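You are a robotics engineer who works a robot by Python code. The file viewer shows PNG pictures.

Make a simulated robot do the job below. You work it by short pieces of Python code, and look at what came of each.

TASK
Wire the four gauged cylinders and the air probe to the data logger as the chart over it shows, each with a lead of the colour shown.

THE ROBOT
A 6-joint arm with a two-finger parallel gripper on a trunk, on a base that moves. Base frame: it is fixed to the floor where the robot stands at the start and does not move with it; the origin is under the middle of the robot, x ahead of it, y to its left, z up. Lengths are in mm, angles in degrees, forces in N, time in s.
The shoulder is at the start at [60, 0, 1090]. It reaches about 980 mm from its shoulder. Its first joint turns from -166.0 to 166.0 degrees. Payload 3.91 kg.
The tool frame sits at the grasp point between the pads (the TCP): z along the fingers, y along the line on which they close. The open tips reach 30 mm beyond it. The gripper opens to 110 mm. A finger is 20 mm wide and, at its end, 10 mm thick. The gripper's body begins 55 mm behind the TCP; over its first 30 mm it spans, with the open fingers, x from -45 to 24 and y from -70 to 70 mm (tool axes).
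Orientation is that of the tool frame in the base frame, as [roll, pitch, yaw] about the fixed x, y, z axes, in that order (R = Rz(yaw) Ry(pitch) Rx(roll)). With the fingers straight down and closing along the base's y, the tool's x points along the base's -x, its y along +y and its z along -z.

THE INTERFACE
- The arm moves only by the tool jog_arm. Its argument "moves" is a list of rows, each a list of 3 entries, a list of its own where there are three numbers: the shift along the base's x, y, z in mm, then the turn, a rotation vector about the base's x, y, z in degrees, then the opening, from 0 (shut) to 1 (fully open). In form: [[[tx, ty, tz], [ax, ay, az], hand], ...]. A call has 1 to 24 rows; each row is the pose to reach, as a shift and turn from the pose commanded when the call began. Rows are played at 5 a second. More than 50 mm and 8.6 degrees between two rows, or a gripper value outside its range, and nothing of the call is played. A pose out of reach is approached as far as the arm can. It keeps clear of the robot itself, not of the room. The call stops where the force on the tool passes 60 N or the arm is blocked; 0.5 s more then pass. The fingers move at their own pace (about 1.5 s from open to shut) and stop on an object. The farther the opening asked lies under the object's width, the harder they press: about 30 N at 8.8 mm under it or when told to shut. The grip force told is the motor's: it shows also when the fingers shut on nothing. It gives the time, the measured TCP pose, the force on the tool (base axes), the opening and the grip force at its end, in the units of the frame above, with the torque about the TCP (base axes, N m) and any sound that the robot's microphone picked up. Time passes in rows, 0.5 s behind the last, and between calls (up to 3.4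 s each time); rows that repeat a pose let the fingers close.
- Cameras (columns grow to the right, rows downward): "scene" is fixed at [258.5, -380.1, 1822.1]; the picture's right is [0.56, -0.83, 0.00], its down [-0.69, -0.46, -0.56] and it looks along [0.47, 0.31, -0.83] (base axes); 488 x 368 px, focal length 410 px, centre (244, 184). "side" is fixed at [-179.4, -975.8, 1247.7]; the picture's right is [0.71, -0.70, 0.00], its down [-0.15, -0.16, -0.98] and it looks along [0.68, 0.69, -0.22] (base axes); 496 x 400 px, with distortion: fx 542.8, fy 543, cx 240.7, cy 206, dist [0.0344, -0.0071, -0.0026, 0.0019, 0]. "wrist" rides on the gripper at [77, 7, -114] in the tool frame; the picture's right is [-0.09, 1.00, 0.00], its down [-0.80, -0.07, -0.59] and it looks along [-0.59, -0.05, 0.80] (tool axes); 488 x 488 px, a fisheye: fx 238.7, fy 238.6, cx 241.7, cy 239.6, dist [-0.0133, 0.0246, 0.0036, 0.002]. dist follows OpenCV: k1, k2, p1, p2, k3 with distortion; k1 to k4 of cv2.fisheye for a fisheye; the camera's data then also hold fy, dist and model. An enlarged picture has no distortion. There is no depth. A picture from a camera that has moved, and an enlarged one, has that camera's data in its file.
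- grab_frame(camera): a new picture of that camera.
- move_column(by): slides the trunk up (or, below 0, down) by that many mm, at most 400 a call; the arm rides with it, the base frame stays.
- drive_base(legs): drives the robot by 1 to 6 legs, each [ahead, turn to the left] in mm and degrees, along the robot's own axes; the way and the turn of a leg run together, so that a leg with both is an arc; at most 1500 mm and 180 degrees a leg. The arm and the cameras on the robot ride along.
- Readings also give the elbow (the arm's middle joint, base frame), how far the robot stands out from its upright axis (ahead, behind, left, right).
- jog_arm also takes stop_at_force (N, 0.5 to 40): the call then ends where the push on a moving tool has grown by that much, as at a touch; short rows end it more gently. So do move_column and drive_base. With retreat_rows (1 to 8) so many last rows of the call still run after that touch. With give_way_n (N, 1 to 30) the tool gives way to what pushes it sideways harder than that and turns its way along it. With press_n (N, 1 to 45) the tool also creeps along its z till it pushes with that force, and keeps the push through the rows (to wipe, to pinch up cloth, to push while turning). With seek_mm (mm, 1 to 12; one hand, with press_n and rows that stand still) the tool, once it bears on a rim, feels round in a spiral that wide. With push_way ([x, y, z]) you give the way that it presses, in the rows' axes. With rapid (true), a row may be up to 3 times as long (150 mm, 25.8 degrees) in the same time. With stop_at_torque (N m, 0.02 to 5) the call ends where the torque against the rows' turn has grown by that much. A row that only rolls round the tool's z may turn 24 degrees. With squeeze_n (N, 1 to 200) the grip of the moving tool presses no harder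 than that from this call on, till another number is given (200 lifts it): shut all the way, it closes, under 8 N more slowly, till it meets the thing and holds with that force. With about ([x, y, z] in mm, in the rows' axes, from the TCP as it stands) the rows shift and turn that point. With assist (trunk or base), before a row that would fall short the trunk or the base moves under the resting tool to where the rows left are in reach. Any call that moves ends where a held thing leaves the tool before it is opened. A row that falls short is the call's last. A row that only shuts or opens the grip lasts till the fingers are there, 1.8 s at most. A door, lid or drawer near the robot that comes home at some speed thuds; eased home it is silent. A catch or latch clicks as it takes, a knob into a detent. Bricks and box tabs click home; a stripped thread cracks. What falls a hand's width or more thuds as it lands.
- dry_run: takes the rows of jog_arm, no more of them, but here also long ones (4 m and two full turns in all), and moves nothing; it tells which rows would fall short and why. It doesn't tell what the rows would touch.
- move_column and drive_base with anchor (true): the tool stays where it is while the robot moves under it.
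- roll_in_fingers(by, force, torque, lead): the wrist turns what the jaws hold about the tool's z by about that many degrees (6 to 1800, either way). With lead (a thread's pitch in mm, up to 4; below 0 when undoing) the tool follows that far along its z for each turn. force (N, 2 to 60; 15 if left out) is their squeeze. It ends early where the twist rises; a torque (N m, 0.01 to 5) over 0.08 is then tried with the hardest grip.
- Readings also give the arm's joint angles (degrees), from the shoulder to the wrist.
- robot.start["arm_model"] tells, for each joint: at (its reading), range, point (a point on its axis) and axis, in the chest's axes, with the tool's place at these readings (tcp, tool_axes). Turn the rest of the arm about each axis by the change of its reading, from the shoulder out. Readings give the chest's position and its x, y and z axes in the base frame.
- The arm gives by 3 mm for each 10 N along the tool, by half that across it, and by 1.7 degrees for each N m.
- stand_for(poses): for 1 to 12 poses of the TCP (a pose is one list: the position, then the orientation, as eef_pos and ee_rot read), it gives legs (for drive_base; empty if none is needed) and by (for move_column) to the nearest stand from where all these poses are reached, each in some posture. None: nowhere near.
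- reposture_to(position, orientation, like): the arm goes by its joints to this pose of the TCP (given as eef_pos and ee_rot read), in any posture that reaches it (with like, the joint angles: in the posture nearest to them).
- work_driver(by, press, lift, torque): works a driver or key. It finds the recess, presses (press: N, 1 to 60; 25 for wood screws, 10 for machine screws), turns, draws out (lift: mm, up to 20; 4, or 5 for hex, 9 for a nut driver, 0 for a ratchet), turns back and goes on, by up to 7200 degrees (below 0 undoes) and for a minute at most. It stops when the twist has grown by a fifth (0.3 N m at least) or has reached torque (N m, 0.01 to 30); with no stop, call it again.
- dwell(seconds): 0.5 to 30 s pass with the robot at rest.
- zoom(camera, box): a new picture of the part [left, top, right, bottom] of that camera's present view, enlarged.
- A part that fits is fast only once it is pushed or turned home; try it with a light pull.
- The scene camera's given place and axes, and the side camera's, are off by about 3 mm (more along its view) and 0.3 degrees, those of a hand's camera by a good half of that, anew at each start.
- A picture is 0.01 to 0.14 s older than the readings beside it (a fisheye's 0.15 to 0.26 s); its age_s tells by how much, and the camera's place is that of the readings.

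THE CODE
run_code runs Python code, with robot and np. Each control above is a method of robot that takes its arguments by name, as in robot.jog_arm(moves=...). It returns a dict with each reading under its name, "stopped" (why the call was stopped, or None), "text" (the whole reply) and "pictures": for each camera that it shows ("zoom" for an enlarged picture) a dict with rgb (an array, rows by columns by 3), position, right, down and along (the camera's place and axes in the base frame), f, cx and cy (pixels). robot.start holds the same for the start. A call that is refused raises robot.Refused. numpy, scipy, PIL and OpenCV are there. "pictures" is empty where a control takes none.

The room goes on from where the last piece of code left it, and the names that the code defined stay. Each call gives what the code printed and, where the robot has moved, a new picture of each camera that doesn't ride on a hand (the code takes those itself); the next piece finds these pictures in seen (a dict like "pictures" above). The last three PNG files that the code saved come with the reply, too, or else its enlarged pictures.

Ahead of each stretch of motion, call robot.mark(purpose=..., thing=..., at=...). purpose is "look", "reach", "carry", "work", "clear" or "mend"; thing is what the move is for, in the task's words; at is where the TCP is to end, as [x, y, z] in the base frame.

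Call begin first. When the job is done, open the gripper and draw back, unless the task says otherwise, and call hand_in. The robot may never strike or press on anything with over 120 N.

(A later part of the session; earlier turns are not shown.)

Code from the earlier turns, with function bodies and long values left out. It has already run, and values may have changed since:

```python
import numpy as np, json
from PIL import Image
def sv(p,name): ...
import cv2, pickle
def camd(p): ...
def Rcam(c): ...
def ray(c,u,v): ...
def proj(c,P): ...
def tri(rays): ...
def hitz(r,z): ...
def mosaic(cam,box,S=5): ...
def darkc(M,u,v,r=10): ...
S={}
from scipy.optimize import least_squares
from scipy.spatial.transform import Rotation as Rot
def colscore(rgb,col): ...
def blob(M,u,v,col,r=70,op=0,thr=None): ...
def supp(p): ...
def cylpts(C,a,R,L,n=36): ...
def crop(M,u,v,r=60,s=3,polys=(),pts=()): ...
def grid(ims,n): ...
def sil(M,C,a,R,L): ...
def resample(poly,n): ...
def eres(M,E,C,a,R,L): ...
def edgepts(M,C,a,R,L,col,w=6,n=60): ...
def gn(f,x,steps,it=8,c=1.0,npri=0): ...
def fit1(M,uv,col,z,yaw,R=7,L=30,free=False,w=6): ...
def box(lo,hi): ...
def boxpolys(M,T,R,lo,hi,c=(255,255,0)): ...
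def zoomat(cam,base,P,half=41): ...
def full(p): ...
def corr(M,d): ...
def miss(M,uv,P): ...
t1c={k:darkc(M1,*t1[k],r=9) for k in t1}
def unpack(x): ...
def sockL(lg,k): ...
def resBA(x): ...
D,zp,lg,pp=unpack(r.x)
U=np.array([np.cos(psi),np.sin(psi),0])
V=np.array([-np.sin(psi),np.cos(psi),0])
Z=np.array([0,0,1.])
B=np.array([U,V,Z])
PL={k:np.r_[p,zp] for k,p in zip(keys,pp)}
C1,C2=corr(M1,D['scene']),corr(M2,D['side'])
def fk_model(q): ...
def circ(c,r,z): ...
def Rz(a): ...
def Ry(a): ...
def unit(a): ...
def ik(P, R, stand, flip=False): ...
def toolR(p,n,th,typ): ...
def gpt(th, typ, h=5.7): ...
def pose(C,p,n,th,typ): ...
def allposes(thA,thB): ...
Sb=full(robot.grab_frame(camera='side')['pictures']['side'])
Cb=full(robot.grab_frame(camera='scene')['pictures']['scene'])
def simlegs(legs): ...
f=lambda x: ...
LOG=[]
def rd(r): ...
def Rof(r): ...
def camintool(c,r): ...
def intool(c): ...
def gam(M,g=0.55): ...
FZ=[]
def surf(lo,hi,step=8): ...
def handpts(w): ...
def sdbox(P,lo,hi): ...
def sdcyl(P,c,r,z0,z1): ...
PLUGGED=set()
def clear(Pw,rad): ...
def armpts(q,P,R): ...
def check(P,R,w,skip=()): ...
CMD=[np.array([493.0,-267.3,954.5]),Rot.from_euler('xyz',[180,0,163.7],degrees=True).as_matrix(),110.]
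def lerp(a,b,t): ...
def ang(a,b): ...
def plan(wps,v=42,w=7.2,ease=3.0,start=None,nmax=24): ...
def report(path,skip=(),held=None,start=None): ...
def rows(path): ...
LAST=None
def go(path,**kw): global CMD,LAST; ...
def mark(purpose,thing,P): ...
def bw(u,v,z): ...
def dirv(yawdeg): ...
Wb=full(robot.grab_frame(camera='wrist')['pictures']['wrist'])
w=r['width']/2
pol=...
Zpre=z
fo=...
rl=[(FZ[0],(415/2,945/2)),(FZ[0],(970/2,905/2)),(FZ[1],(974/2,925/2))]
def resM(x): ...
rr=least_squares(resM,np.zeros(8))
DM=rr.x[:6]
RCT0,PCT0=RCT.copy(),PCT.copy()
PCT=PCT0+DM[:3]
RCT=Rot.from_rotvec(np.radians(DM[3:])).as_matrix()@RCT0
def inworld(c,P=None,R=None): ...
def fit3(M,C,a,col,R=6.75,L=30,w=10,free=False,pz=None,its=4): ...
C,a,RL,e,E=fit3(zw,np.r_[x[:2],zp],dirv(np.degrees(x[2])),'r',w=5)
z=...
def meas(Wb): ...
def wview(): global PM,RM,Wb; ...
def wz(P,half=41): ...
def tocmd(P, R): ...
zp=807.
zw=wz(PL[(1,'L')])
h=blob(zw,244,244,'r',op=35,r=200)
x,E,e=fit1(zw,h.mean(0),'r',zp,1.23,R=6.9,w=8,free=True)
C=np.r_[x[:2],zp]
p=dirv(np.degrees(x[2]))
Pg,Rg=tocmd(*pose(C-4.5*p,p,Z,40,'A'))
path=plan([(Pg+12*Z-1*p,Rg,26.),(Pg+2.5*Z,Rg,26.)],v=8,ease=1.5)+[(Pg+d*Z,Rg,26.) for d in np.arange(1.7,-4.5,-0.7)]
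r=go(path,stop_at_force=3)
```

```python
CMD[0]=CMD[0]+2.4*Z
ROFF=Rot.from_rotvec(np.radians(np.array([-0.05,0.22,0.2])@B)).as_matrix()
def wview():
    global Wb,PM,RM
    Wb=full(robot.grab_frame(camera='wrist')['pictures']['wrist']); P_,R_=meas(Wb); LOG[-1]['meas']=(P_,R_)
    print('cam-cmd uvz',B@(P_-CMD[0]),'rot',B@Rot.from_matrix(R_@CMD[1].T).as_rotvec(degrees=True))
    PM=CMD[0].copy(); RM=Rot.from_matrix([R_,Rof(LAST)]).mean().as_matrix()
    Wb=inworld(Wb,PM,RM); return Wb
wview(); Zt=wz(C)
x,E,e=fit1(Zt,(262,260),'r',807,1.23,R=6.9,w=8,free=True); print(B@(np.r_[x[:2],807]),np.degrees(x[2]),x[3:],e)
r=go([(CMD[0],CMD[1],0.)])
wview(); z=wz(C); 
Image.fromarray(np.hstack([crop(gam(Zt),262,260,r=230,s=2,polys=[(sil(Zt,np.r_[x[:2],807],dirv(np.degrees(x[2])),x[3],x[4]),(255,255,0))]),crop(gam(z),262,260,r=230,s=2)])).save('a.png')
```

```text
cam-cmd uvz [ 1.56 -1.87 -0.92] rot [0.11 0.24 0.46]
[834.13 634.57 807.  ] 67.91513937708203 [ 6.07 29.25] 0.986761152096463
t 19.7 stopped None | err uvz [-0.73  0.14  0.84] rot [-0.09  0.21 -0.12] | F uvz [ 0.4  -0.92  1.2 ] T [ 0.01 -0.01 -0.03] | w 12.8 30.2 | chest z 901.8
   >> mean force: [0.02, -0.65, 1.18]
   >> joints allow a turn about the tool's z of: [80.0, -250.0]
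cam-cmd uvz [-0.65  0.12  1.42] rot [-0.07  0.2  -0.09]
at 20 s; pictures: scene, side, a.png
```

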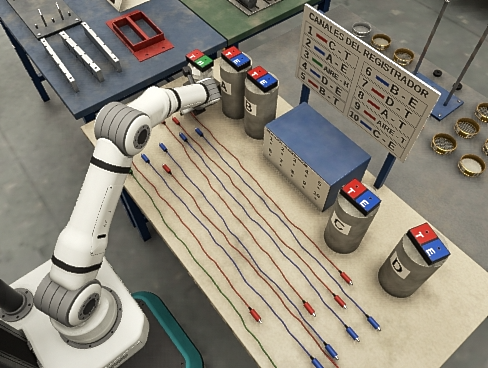

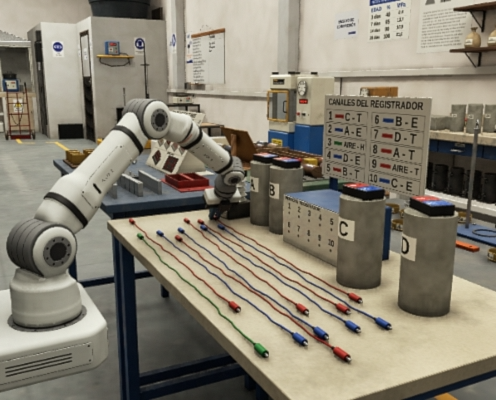

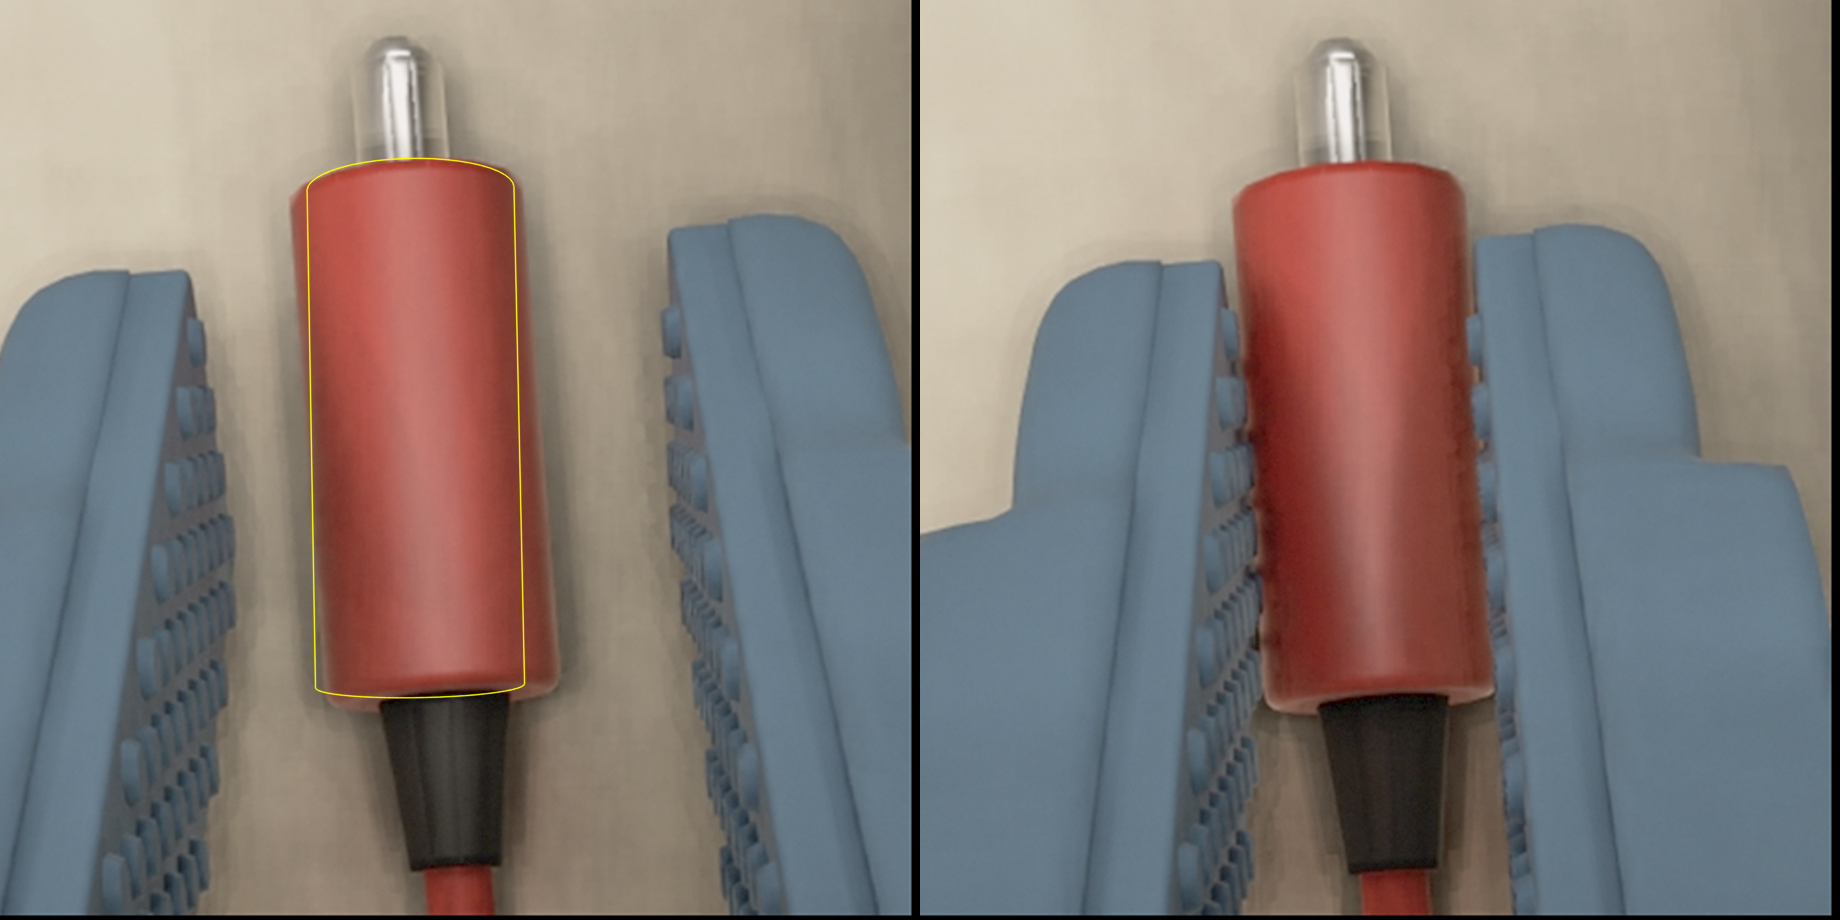

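```python
def edgepts(M,C,a,R,L,col,w=6,n=60):
    p,nr=resample(sil(M,C,a,R,L),n)
    t=np.arange(-w,w+.01,.5); X=p[:,None,:]+nr[:,None,:]*t[None,:,None]
    im=cv2.GaussianBlur(np.asarray(M['rgb']).astype(np.float32),(0,0),0.8)
    prof=cv2.remap(im,X[...,0].astype(np.float32),X[...,1].astype(np.float32),cv2.INTER_CUBIC)
    sc=colscore(np.clip(prof,0,255),col); G=np.linalg.norm(np.gradient(np.sqrt(np.clip(prof,0,255)+4),axis=1),axis=2)
    base={'r':0.08,'b':-0.12,'g':-0.05}[col]
    out=[]
    for i in range(n):
        lo_=max(sc[i].min(),base-0.05); thr=lo_+0.11
        if sc[i,:5].max()<thr+0.04 or lo_>base+0.08: continue
        k0=int(np.argmax(sc[i,:5])); below=np.nonzero(sc[i,k0:]<thr)[0]
        if len(below)==0: continue
        j=k0+below[0]; lo,hi=max(1,j-4),min(len(t)-1,j+4)
        if hi<=lo: continue
        g=G[i]; j=lo+int(np.argmax(g[lo:hi]))
        den=g[j-1]-2*g[j]+g[j+1]; dj=np.clip(0.5*(g[j-1]-g[j+1])/den,-1,1) if den<0 else 0
        out.append(np.r_[p[i]+nr[i]*(t[j]+dj*.5),nr[i]])
    return np.array(out).reshape(-1,4)
ROFF=Rot.from_rotvec(np.radians(np.array([-0.05,0.22,0.12])@B)).as_matrix()
def wview():
    global Wb,PM,RM
    Wb=full(robot.grab_frame(camera='wrist')['pictures']['wrist']); P_,R_=meas(Wb); LOG[-1]['meas']=(P_,R_)
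    print('cam-cmd uvz',B@(P_-CMD[0]),'rot',B@Rot.from_matrix(R_@CMD[1].T).as_rotvec(degrees=True))
    PM=CMD[0].copy(); RM=ROFF@CMD[1]
    Wb=inworld(Wb,PM,RM); return Wb
ims=[]
for M,uv in((Zt,(245,250)),(zw,(244,244)),(z,(250,250))):
    h=blob(M,*uv,'r',op=35,r=200)
    x,E,e=fit1(M,h.mean(0),'r',807,1.23,R=6.9,w=10,free=True); print(B@(np.r_[x[:2],807]),np.degrees(x[2]),x[3:],e,len(E))
    ims.append(crop(gam(M),250,250,r=200,s=2,polys=[(sil(M,np.r_[x[:2],807],dirv(np.degrees(x[2])),x[3],x[4]),(255,255,0))],pts=[(q[:2],(0,255,0)) for q in E]+[(proj(M,np.r_[x[:2],807]+dirv(np.degrees(x[2]))*t)[0],(0,0,255)) for t in(24.5,-26)]))
Image.fromarray(np.hstack(ims)).save('a.png')
Ch=RM.T@(np.r_[x[:2],807]-z['position'])+PCT; print('in tool',Ch, gpt(40,'A'))
```

```text
[834.57 634.41 807.  ] 70.4387261362531 [ 6.53 29.07] 0.9348652564600286 60
[834.49 633.76 807.  ] 70.86170438960114 [ 6.63 28.46] 0.323083818709506 59
[835.79 634.23 807.  ] 70.69515728668344 [ 6.55 28.81] 0.7143472208737194 58
in tool [-1.23 -0.21 28.02] (array([-5.57,  0.  , 26.28]), np.float64(11.575863375497494))
at 20 s; pictures: none, as the robot has not moved
```

View /workdir/runs/start0/a.png

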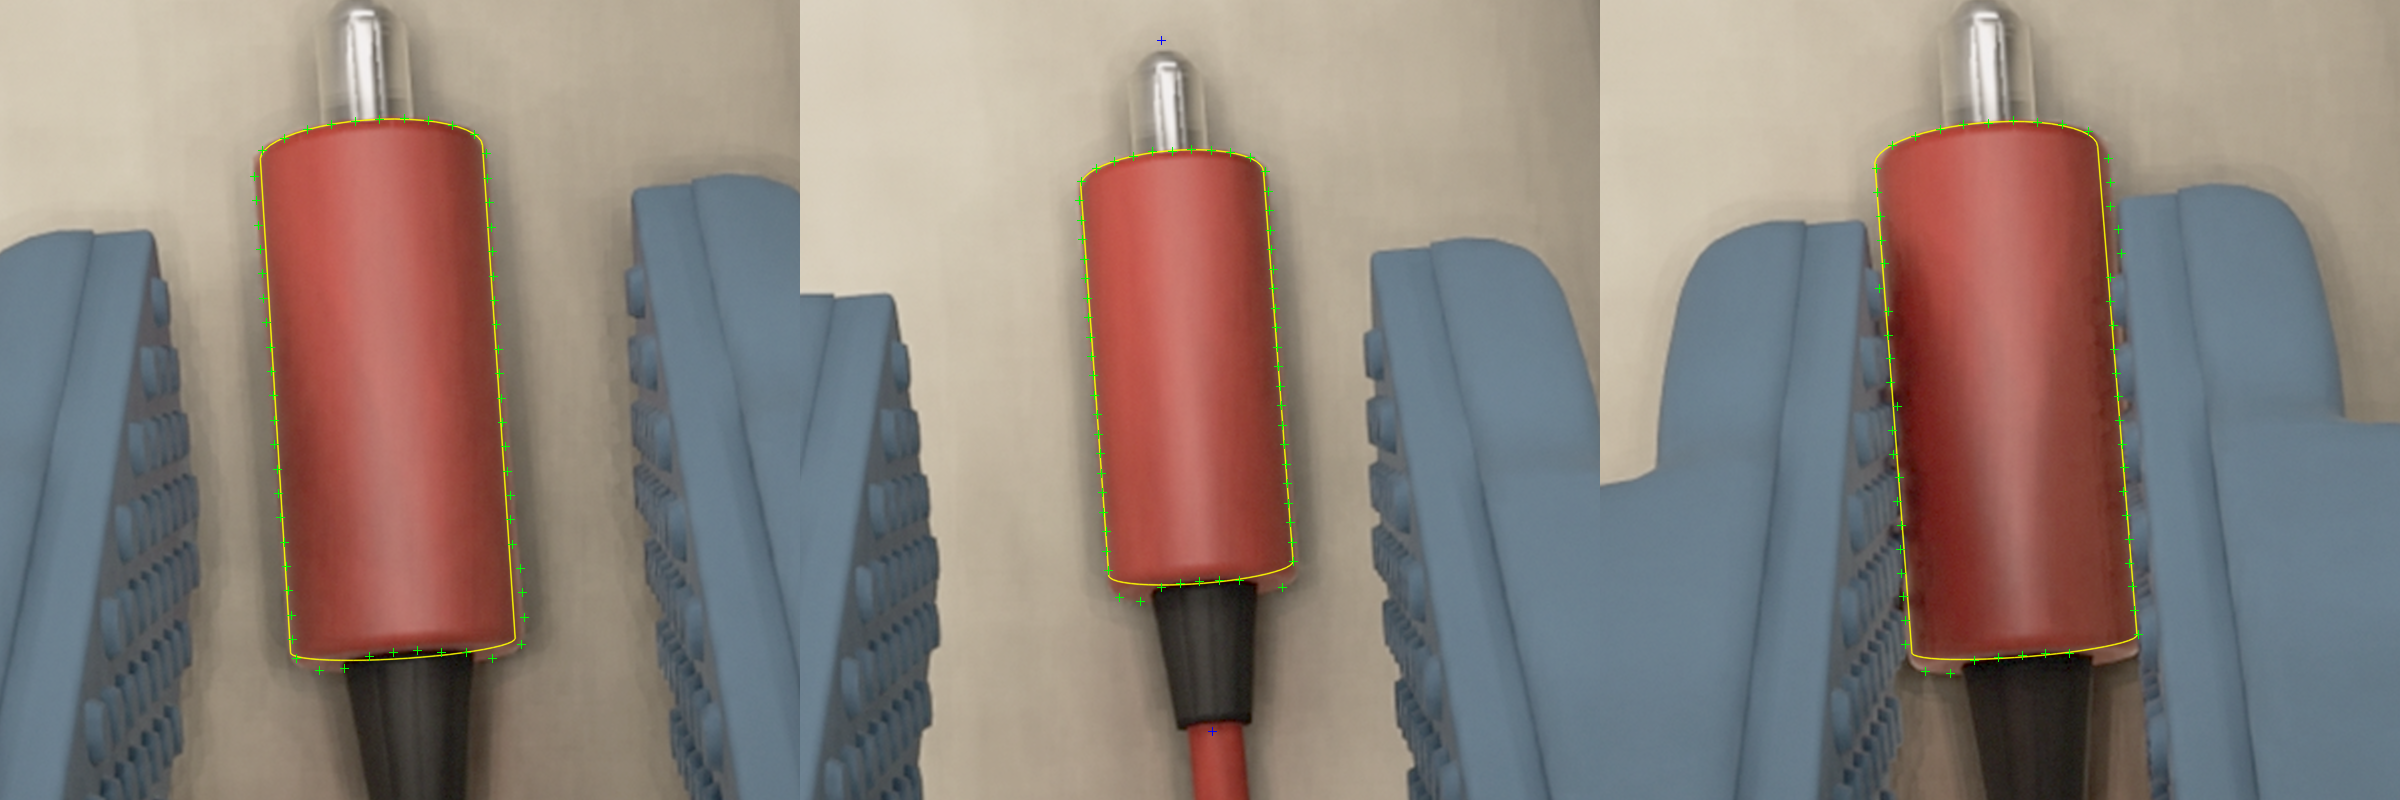

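```python
_edge0=edgepts
def edgepts(M,C,a,R,L,col,w=6,n=60):
    E=_edge0(M,C,a,R,L,col,w,n)
    if len(E)==0: return E
    o=(E[:,:2]+E[:,2:]*max(3,w*.5)).round().astype(int); H,W=M['rgb'].shape[:2]
    ok=(o[:,0]>=0)&(o[:,0]<W)&(o[:,1]>=0)&(o[:,1]<H); E=E[ok]; o=o[ok]
    return E[M['rgb'][o[:,1],o[:,0]].max(1)>38]
PR,PLN,TIP=6.75,29.8,24.0
x,E,e=fit1(z,(250,250),'r',807,1.23,R=PR,L=PLN,w=10); 
Ch=RM.T@(np.r_[x[:2],807]-z['position'])+PCT; Ch[1]=0
TH=40; TYP='A'; ah=np.array([np.cos(np.radians(40)),0,np.sin(np.radians(40))]); print(Ch,e)
def heldpts(): return np.array([Ch-ah*20,Ch-ah*8,Ch+ah*8,Ch+ah*(TIP-3)])
def hpose(tip,p,n,w=0.):
    # commanded pose that puts the held pin's tip at tip, pin along p, hand on side n
    p=unit(p); n=unit(n-(n@p)*p)
    nh=unit(np.array([0,0,-1.])-(-ah[2])*ah)
    R=np.array([p,n,np.cross(p,n)]).T@np.array([ah,nh,np.cross(ah,nh)])
    return (tip-R@(Ch+ah*TIP),ROFF.T@R,w)
k='AIRE-T'
tgt=hpose(S[k]+14*Z,-Z,-U)
s0=(CMD[0],CMD[1],0.)
w1=(CMD[0]+50*Z-15*U,CMD[1],0.)
w2=(bw(805,650,990),lerp(s0,tgt,.6)[1],0.)
w3=(tgt[0]+35*Z-15*U,tgt[1],0.)
path=plan([w1,w2,w3,tgt],v=24,w=7)
ok=report(path,skip=('table',),held=heldpts()); print(ok)
if ok:
    mark('carry','red lead plug to air probe T socket',hpose(S[k]-9*Z,-Z,-U)[0])
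    r=go(path); wview(); sv(Wb,'a.png'); Zi=wz(S[k]+15*Z,half=60); sv(Zi,'b.png')
```

```text
[-1.63  0.   27.69] 0.643863541647363
rows 22 step 22 mm 7.0 deg dq max [2. 2. 0. 2. 7. 3. 4.] 
 qmin [-41.  36.   0.  55. -44.  49.  62.] qmax [-23.  45.   0.  79.  50.  58.  91.] 
 clearance {'held/AIRE': (12.9, 22), 'AIRE': (15.6, 3)}
True
t 24.6 stopped None | err uvz [-1.02 -1.11  0.7 ] rot [-0.18 -0.08 -0.04] | F uvz [-0.2  -1.01 -0.1 ] T [0.02 0.03 0.04] | w 12.8 29.7 | chest z 901.8
   >> joints allow a turn about the tool's z of: [110.0, -230.0]
cam-cmd uvz [-0.59  0.5   1.23] rot [-0.43 -0.15 -0.14]
at 25 s; pictures: scene, side, a.png, b.png
```

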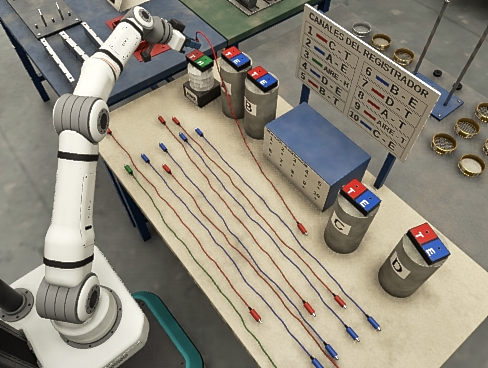

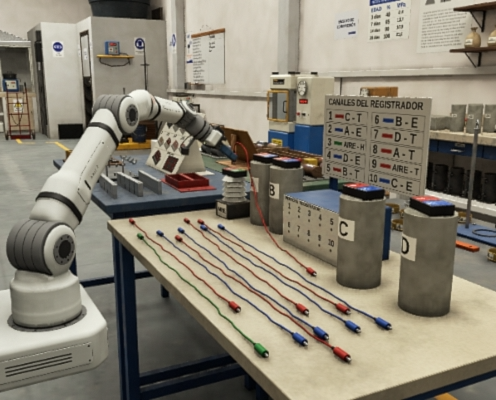

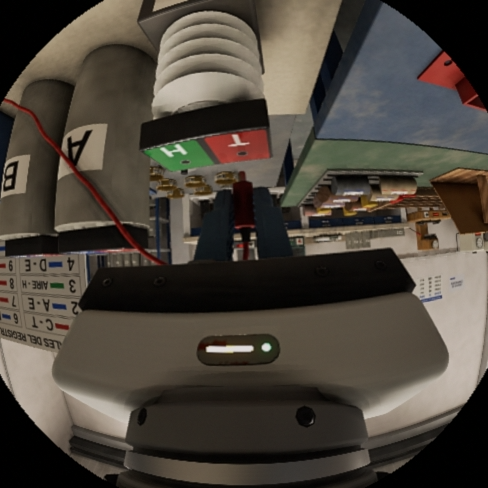

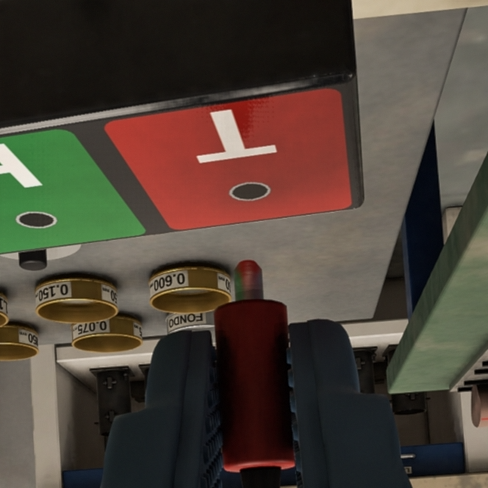

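```python
def fz(cam,P,half=41):
    return corr(zoomat(cam,Cb if cam=='scene' else Sb,P,half),D[cam])
def plugnow(): return PM+RM@Ch, RM@ah
def overlay(M,k,r=110,s=3,g=0.7):
    C,a=plugnow(); tip=C+a*TIP; u,v=proj(M,(tip+S[k])/2)[0]
    ax=-U if isinstance(k,int) else Z
    return crop(gam(M,g),u,v,r=r,s=s,polys=[(sil(M,C,a,PR,PLN),(255,255,0)),(sil(M,C+a*18,a,2.8,6.4),(255,255,0)),(sil(M,S[k],ax,3.6,0.01),(0,255,255))],pts=[(proj(M,tip)[0],(0,255,0))])
Zs,Zd=fz('scene',S[k]+15*Z),fz('side',S[k]+15*Z); Zi=wz(S[k]+10*Z,half=45)
Image.fromarray(np.hstack([overlay(Zs,k,r=70,s=5),overlay(Zd,k,r=70,s=5)])).save('a.png')
Image.fromarray(overlay(Zi,k,r=240,s=2)).save('b.png')
sv(fz('scene',bw(880,380,900),half=110),'c.png')
```

```text
at 25 s; pictures: a.png, b.png, c.png
```

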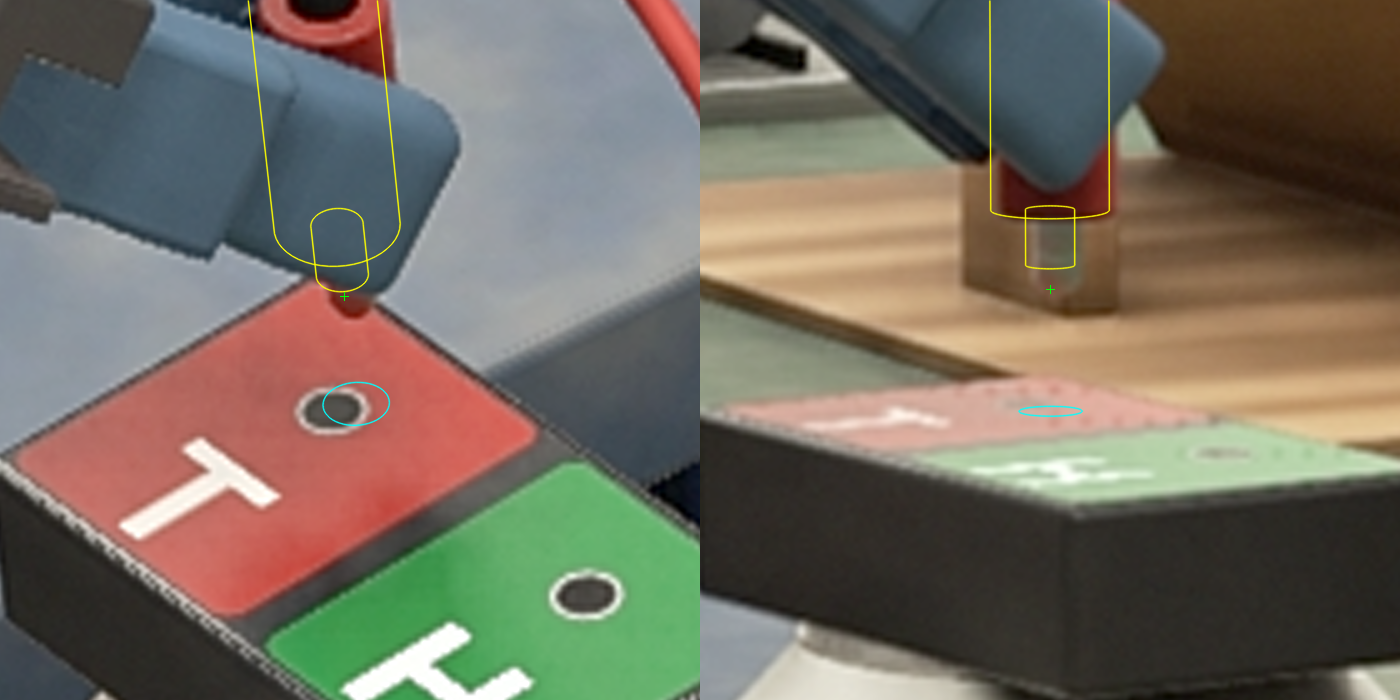

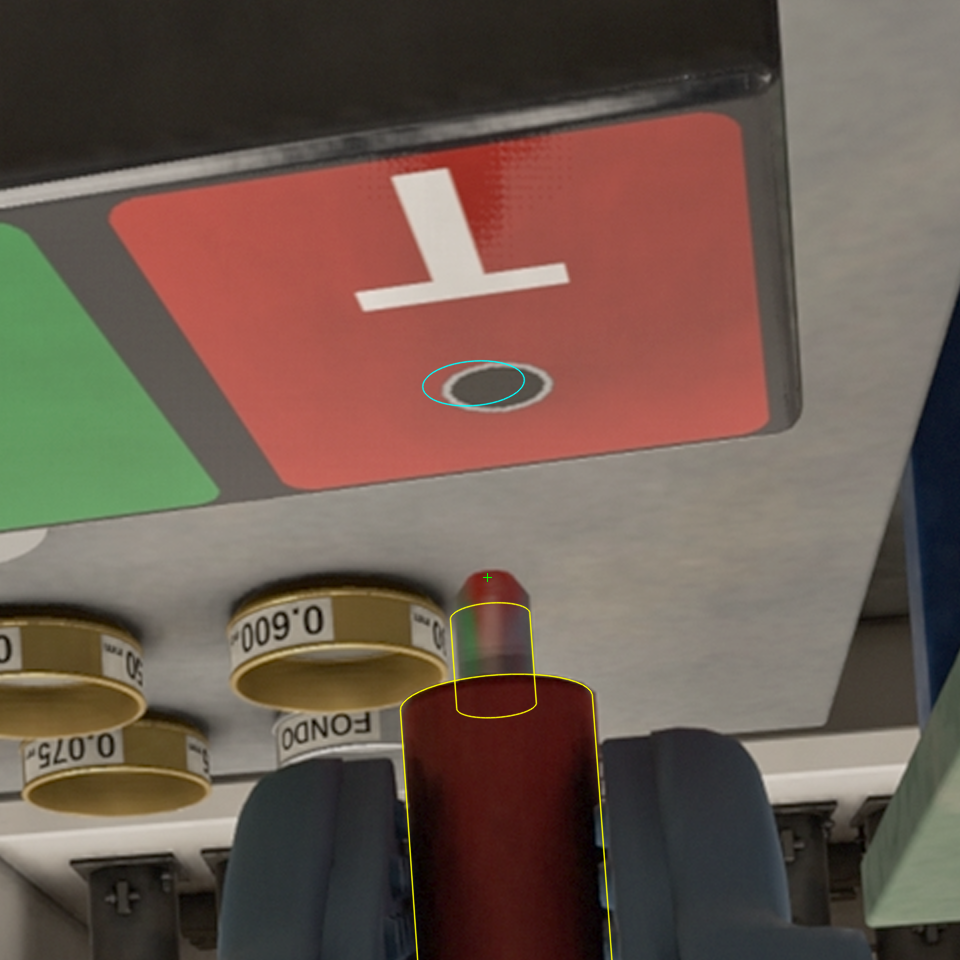

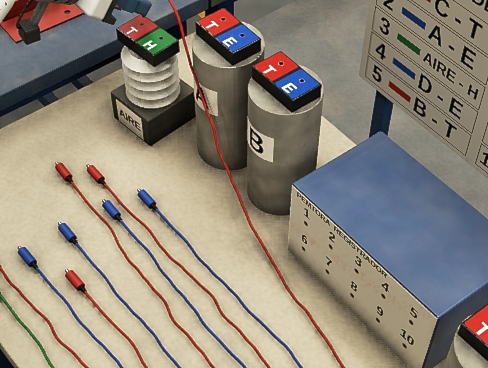

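```python
def rectify(M,P,e1,e2,half=10,res=0.1):
    t=np.arange(-half,half+1e-6,res); a,b=np.meshgrid(t,t)
    q=proj(M,P+a.reshape(-1,1)*e1+b.reshape(-1,1)*e2).reshape(len(t),len(t),2).astype(np.float32)
    return cv2.remap(M['rgb'],q[...,0],q[...,1],cv2.INTER_CUBIC,borderMode=cv2.BORDER_REPLICATE),t
def findhole(M,k,P=None,half=10):
    P=S[k] if P is None else P
    e1,e2=((-V,-Z) if isinstance(k,int) else (-V,-U))
    im,t=rectify(M,P,e1,e2,half)
    tt=np.arange(-5,5.001,.1); rr=np.hypot(*np.meshgrid(tt,tt))
    if isinstance(k,int):
        g=im.astype(np.float32).mean(2); T=np.clip((rr-3.1)/0.3,-1,1).astype(np.float32)
    else:
        g=im.astype(np.float32).min(2); T=np.exp(-((rr-3.55)/0.45)**2).astype(np.float32)
        g=g+0.5*im.astype(np.float32).max(2); T=T+0.25*np.clip((rr-3.1)/0.3,-1,1).astype(np.float32)
    c=cv2.matchTemplate(g,T,cv2.TM_CCOEFF_NORMED); j,i=np.unravel_index(c.argmax(),c.shape)
    sub=lambda a,b,c_:0.5*(a-c_)/(a-2*b+c_)
    di=sub(*c[j,i-1:i+2]) if 0<i<c.shape[1]-1 else 0; dj=sub(*c[j-1:j+2,i]) if 0<j<c.shape[0]-1 else 0
    Q=P+(t[0]+(i+di+50)*.1)*e1+(t[0]+(j+dj+50)*.1)*e2
    im=im.copy(); cv2.circle(im,(int(round(i+di+50)),int(round(j+dj+50))),38,(0,255,255),1)
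    return ray(M,*proj(M,Q)[0]),Q,float(c.max()),im
ims=[]; RAYS={}
for kk in('AIRE-T','AIRE-H'):
    for nm,M in(('scene',Zs),('side',Zd),('wrist',wz(S[kk]))):
        ry,Q,c,im=findhole(M,kk); RAYS[kk,nm]=ry; ims.append(im); print(kk,nm,B@Q,round(c,2))
    P,e=tri([RAYS[kk,n] for n in('scene','side')]); print(' fixed',B@P,e)
Image.fromarray(grid(ims,3)).save('a.png')
# scene-only positions of all top sockets
for a,b,zt in(('AIRE-T','AIRE-H',960.5),('A-T','A-E',1021),('B-T','B-E',1021),('C-T','C-E',1021),('D-T','D-E',1021)):
    q=[]
    for kk in(a,b):
        P=hitz(ray(C1,*t1c[kk]),zt); ry,Q,c,im=findhole(C1,kk,P); q.append(Q); S[kk]=Q
    print(a,B@q[0],B@q[1],np.linalg.norm(q[0]-q[1]))
def pairsolve(r1,r2,d=42.):
    z0=r1[0][2]-50; p1,p2=hitz(r1,z0),hitz(r2,z0); s=d/np.linalg.norm(p1-p2)
    return r1[0]+(p1-r1[0])*s, r1[0]+(p2-r1[0])*s
a,b=pairsolve(RAYS['AIRE-T','wrist'],RAYS['AIRE-H','wrist']); print('wrist',B@a,B@b)
C,ax_=plugnow(); print('tip',B@(C+ax_*TIP),B@ax_)
```

```text
AIRE-T scene [925.52 671.03 959.85] 0.96
AIRE-T side [927.72 675.41 959.85] 0.45
AIRE-T wrist [929.27 672.08 959.85] 0.92
 fixed [925.   669.97 960.78] [np.float64(0.09524540622385431), np.float64(0.09524540622370502)]
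AIRE-H scene [929.11 628.27 960.66] 0.96
AIRE-H side [930.   629.71 960.66] 0.51
AIRE-H wrist [931.24 630.16 960.66] 0.96
 fixed [929.   627.91 960.98] [np.float64(0.09878361309651618), np.float64(0.09878361309640399)]
AIRE-T [925.11 670.46 960.5 ] [929.22 628.53 960.5 ] 42.13186512294569
A-T [ 979.21  544.78 1021.  ] [ 979.12  502.65 1021.  ] 42.135023861085365
B-T [ 984.42  427.15 1021.  ] [ 984.4   385.14 1021.  ] 42.00883515858416
C-T [ 907.95  -24.52 1021.  ] [ 908.35  -66.55 1021.  ] 42.02567769902359
D-T [ 939.87 -201.99 1021.  ] [ 928.45 -242.41 1021.  ] 41.99523444082026
wrist [926.93 672.14 960.88] [930.73 630.31 960.88]
tip [928.21 670.41 973.85] [-0. -0. -1.]
at 25 s; pictures: a.png
```

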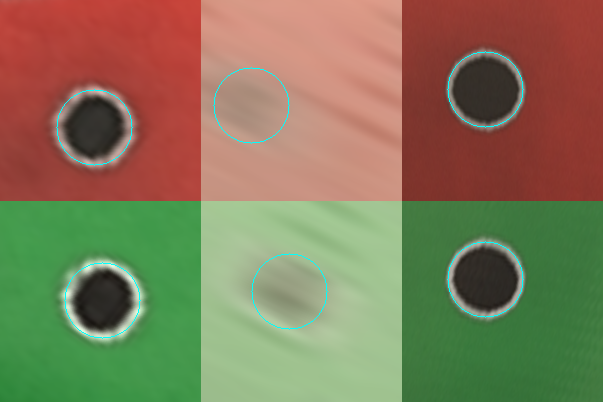

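```python
nh=unit(np.array([0,0,-1.])+ah[2]*ah); Ch=Ch-1.4*nh
H_=a.copy()   # hole in the arm's frame (wrist measure)
C,ax_=plugnow(); tip=C+ax_*TIP; d=H_-tip; print(B@d)
def at(depth): return (CMD[0]+d-depth*Z,CMD[1],0.)
path=[at(-8),at(-4.5),at(-2)]+[at(t) for t in np.arange(-0.5,13.1,1.0)]
path[0]=(path[0][0]-0.3*(d-(d@Z)*Z),path[0][1],0.)
mark('work','press red lead plug into air probe T socket',at(9)[0])
P_seat=at(9)[0]; P_before=CMD[0].copy()
r=go(path,stop_at_force=12)
print('depth by reading',9-(np.array(r['eef_pos'])-P_seat)@Z)
wview(); Zi=wz(H_+10*Z,half=45); Zd=fz('side',H_+15*Z)
Image.fromarray(np.hstack([crop(gam(Zi,.7),244,244,r=175,s=2),crop(Zd,*proj(Zd,H_+10*Z)[0],r=70,s=5)])).save('a.png')
```

```text
[ -2.68   1.73 -12.97]
t 28.7 stopped stopped in row 17: the force on the tool changed by as much as was asked; the commanded pose now lies on the row's line, as far along as the tool got | err uvz [-0.76 -0.25  5.76] rot [-0.37 -0.08 -0.27] | F uvz [-2.07 -1.72 -1.  ] T [-0.07  0.06 -0.04] | w 12.8 30.4 | chest z 901.6
   >> joints allow a turn about the tool's z of: [100.0, -230.0]
   >> stopped in row 17: the force on the tool changed by as much as was asked; the commanded pose now lies on the row's line, as far along as the tool got
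depth by reading 6.737241197882099
cam-cmd uvz [-0.27  0.41  5.98] rot [-0.41 -0.1  -0.28]
at 29 s; pictures: scene, side, a.png
```

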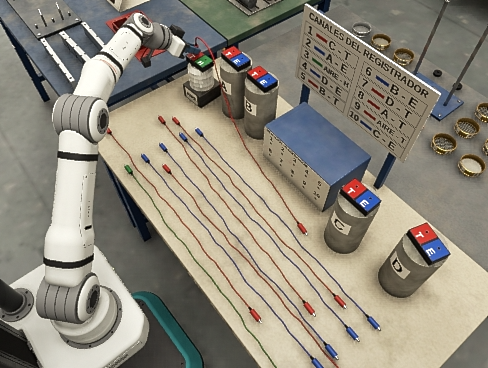

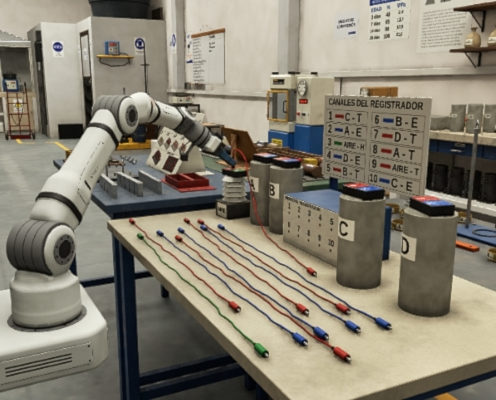

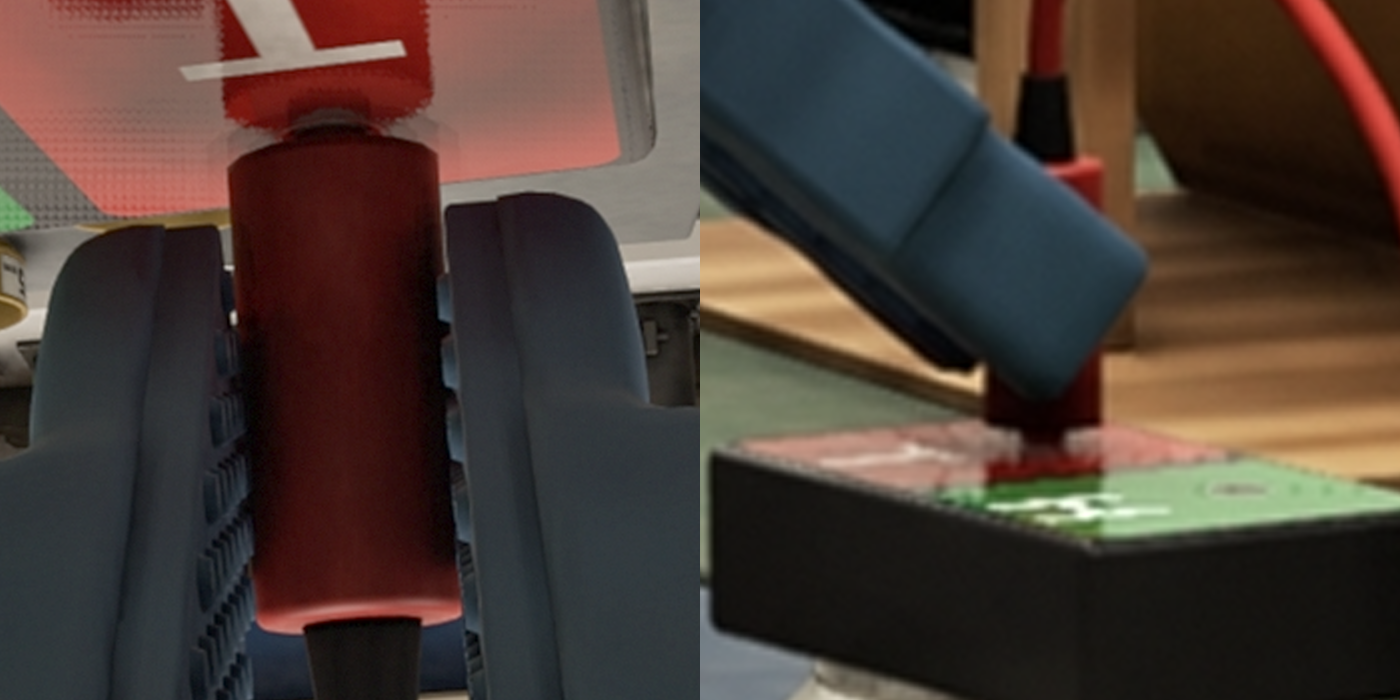

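```python
CMD[0]=CMD[0]+5.6*Z
Pq=CMD[0]-0.3*U-0.2*V
r=go([(Pq,CMD[1],0.)]*6,press_n=20,push_way=[0,0,-1])
print('depth by reading',9-(np.array(r['eef_pos'])-P_seat)@Z)
wview(); Zi=wz(H_+10*Z,half=45); Zd=fz('side',H_+15*Z)
Image.fromarray(np.hstack([crop(gam(Zi,.7),244,244,r=175,s=2),crop(Zd,*proj(Zd,H_+10*Z)[0],r=70,s=5)])).save('a.png')
```

```text
t 30.1 stopped None | err uvz [-2.04  0.28 -1.04] rot [ 0.07 -1.58  0.06] | F uvz [ 1.47 -2.26 20.3 ] T [-0.07 -0.4  -0.01] | w 12.7 29.7 | chest z 901.3
   >> mean force: [0.16, -1.49, 14.85]
   >> joints allow a turn about the tool's z of: [100.0, -240.0]
   >> heard: snap
depth by reading 7.937241197882145
cam-cmd uvz [-1.74 -1.1  -2.11] rot [-0.14 -1.5  -0.18]
at 30 s; pictures: scene, side, a.png
```

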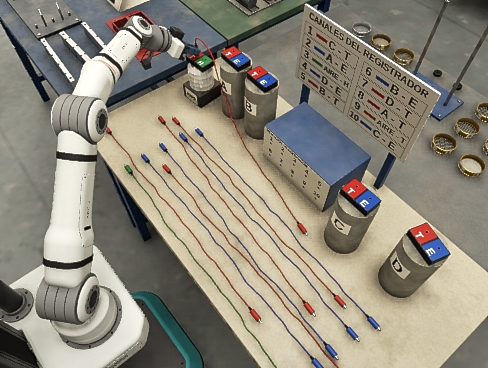

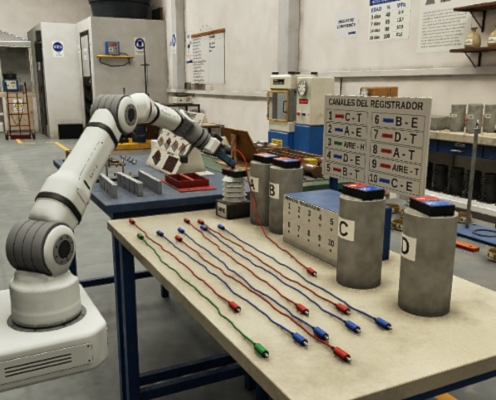

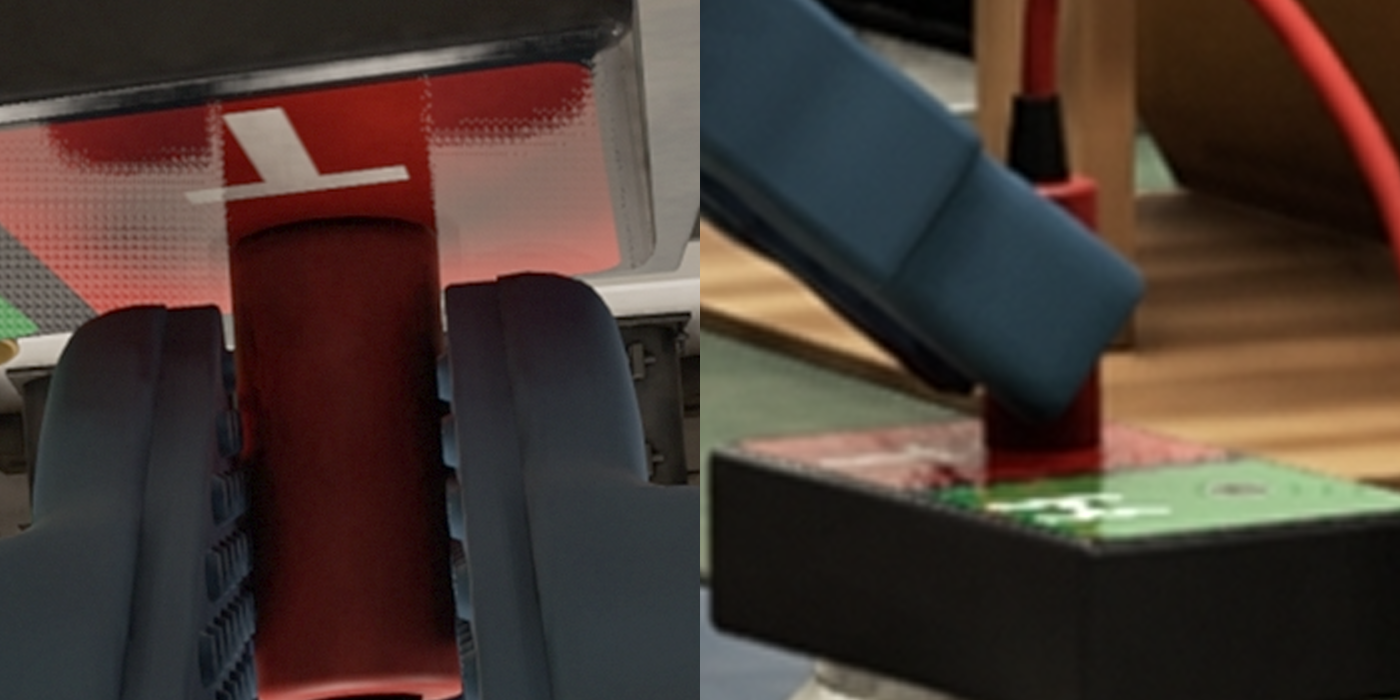

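```python
P_=CMD[0].copy()
mark('work','light pull on the plug in air probe T',P_seat)
r=go([(P_+t*Z,CMD[1],0.) for t in(2.5,5,6.5,6.5,6.5)])
print('depth by reading',9-(np.array(r['eef_pos'])-P_seat)@Z)
```

```text
t 31.2 stopped None | err uvz [-1.72  0.27 -7.34] rot [-0.05 -0.98 -0.09] | F uvz [ 1.04 -0.61  9.4 ] T [-0.03 -0.27  0.01] | w 12.7 29.7 | chest z 901.3
   >> mean force: [0.69, -0.4, 9.07]
   >> joints allow a turn about the tool's z of: [100.0, -240.0]
depth by reading 7.737241197882099
at 31 s; pictures: scene, side
```

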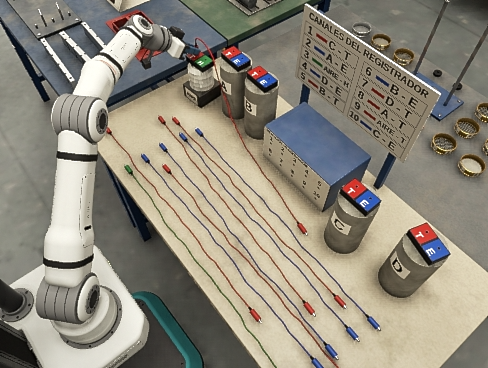

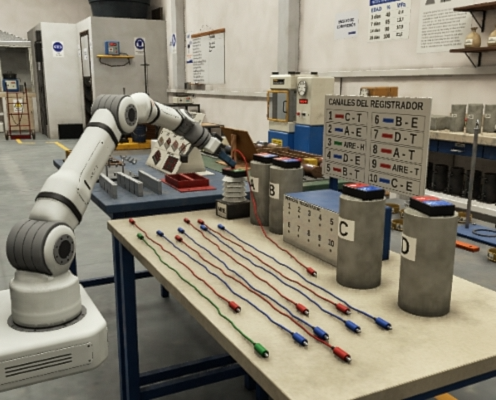

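```python
P_=CMD[0].copy()
r=go([(P_+t*Z,CMD[1],0.) for t in(3,6,7.5,7.5,7.5)])
print('depth by reading',9-(np.array(r['eef_pos'])-P_seat)@Z)
Zd=fz('side',H_+15*Z); Image.fromarray(crop(Zd,*proj(Zd,H_+10*Z)[0],r=70,s=5)).save('a.png')
sv(fz('scene',bw(830,80,810),half=80),'b.png')
```

```text
t 32.3 stopped None | err uvz [ -1.53   0.33 -14.84] rot [-0.37  0.12 -0.17] | F uvz [-1.6 -2.2 -1.1] T [-0.07  0.08 -0.06] | w 12.7 30.1 | chest z 901.3
   >> mean force: [-2.87, -0.99, -1.54]
   >> joints allow a turn about the tool's z of: [100.0, -230.0]
depth by reading 7.737241197882099
at 32 s; pictures: scene, side, a.png, b.png
```

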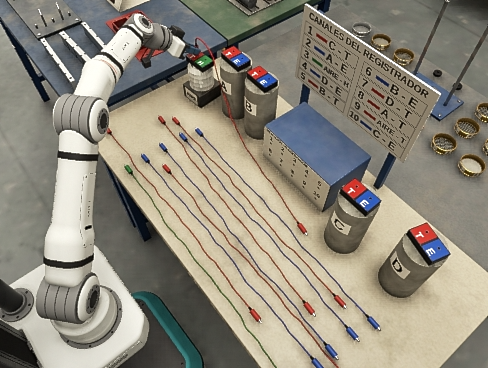

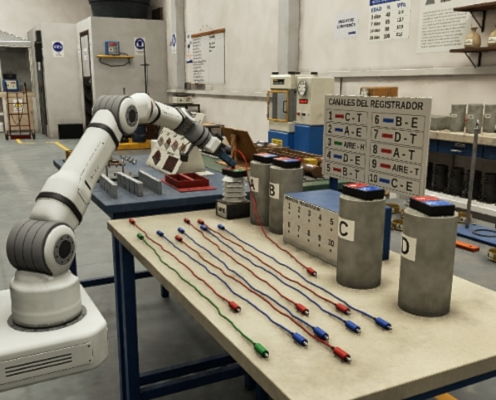

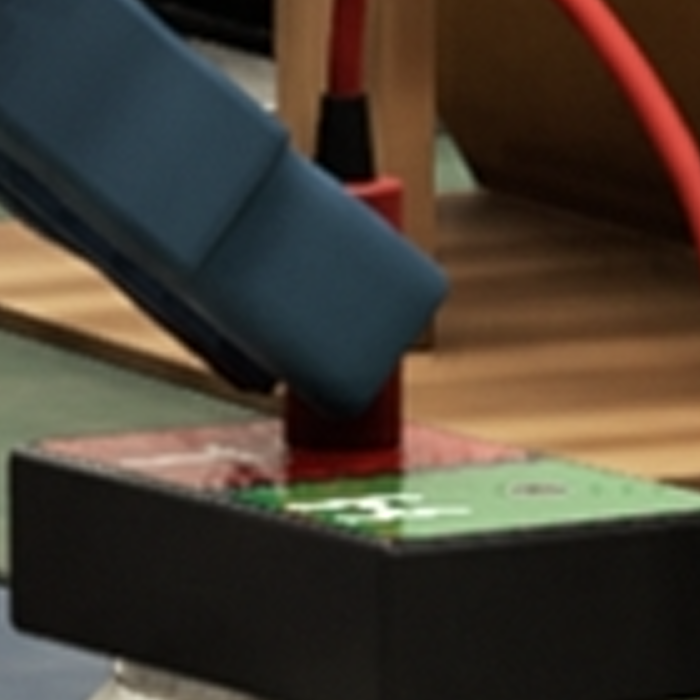

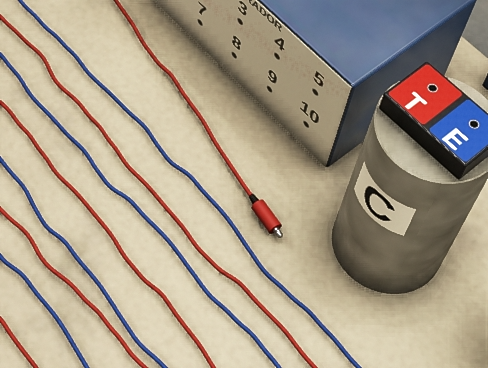

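```python
CMD[0]=CMD[0]+Z*(P_seat[2]+1.0-CMD[0][2])
P_=CMD[0].copy()
r=go([(P_+t*Z,CMD[1],0.) for t in(2.5,2.5,2.5)])
PLUGGED.add('AIRE-T'); S['AIRE-T']=a.copy(); S['AIRE-H']=b.copy()
def scenefit(P,col,yaw,show=True,cam='scene'):
    M=fz(cam,P); h=blob(M,*proj(M,P)[0],col,op=17,r=170)
    x,E,e=fit1(M,h.mean(0),col,806.3,np.radians(yaw),R=PR,L=PLN,w=7)
    C=np.r_[x[:2],806.3]; print(cam,'plug',B@C,'yaw',round(np.degrees(x[2]),1),'e',round(e,2),len(E))
    im=crop(M,*h.mean(0),r=150,s=2,polys=[(sil(M,C,dirv(np.degrees(x[2])),PR,PLN),(255,255,0))],pts=[(proj(M,C+dirv(np.degrees(x[2]))*TIP)[0],(0,255,0))])
    return C,np.degrees(x[2]),im
Cn,yw,im=scenefit(bw(830,55,806),'r',-115); Image.fromarray(im).save('a.png')
for th in(25,30,35): print(th,check(*pose(Cn-4.5*dirv(yw),dirv(yw),Z,th,'B'),26,skip=('table',)))
```

```text
t 33.0 stopped None | err uvz [-1.34  0.4  -2.14] rot [-0.37  0.32 -0.27] | F uvz [-2.33 -2.54 -5.  ] T [-0.06  0.18 -0.09] | w 12.7 30.0 | chest z 901.7
   >> mean force: [-3.55, -1.45, -4.37]
   >> joints allow a turn about the tool's z of: [100.0, -230.0]
scene plug [829.43  40.14 806.3 ] yaw -116.0 e 0.23 56
25 (array([  9.2 ,  37.31,   0.  ,  87.2 , -29.44,  59.31, 106.62]), 'logger', np.float64(15.204399364919254))
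30 (array([  7.56,  37.98,   0.  ,  87.49, -34.91,  60.83, 111.25]), 'logger', np.float64(14.00696652152817))
35 (array([  5.98,  38.85,   0.  ,  87.71, -40.08,  62.74, 115.62]), 'logger', np.float64(12.859280579769802))
at 33 s; pictures: scene, side, a.png
```

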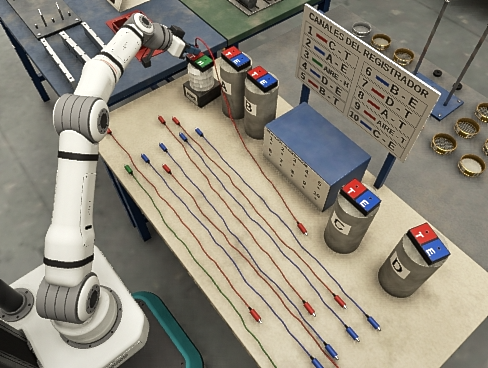

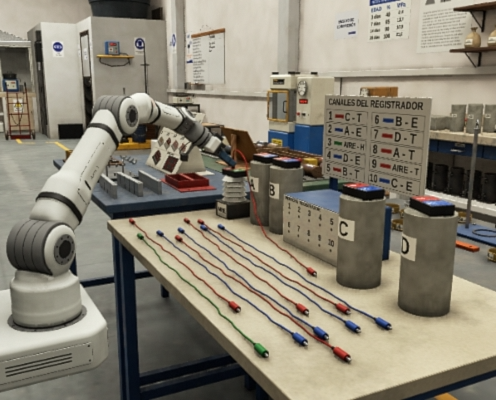

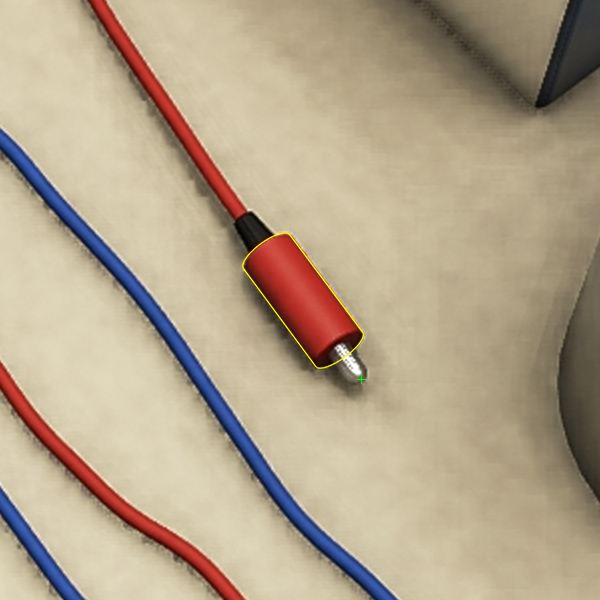

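```python
def release(thing,back=55,w=26.,way=None):
    d=-CMD[1][:,2] if way is None else unit(way)
    s=(CMD[0],CMD[1],w); path=[s]+plan([(CMD[0]+d*back,CMD[1],w)],v=22,ease=2,start=s)
    mark('clear',thing,path[-1][0]); return go(path)
r=release('plug in air probe T')
wview(); sv(Wb,'a.png')
Cs,yws,im=scenefit(Cn,'r',yw,cam='side')
Image.fromarray(im).save('b.png'); sv(fz('side',bw(900,500,950),half=70),'c.png')
```

```text
t 35.3 stopped None | err uvz [-1.03  1.65 -0.23] rot [ 0.01  0.12 -0.31] | F uvz [ 0.06 -0.19  0.  ] T [ 0.02 -0.03  0.01] | w 26.2 0.1 | chest z 901.8
   >> joints allow a turn about the tool's z of: [100.0, -240.0]
cam-cmd uvz [ 0.63  1.54 -0.86] rot [-0.1  -0.01 -0.32]
side plug [828.55  38.84 806.3 ] yaw -117.5 e 0.24 48
at 35 s; pictures: scene, side, a.png, b.png, c.png
```

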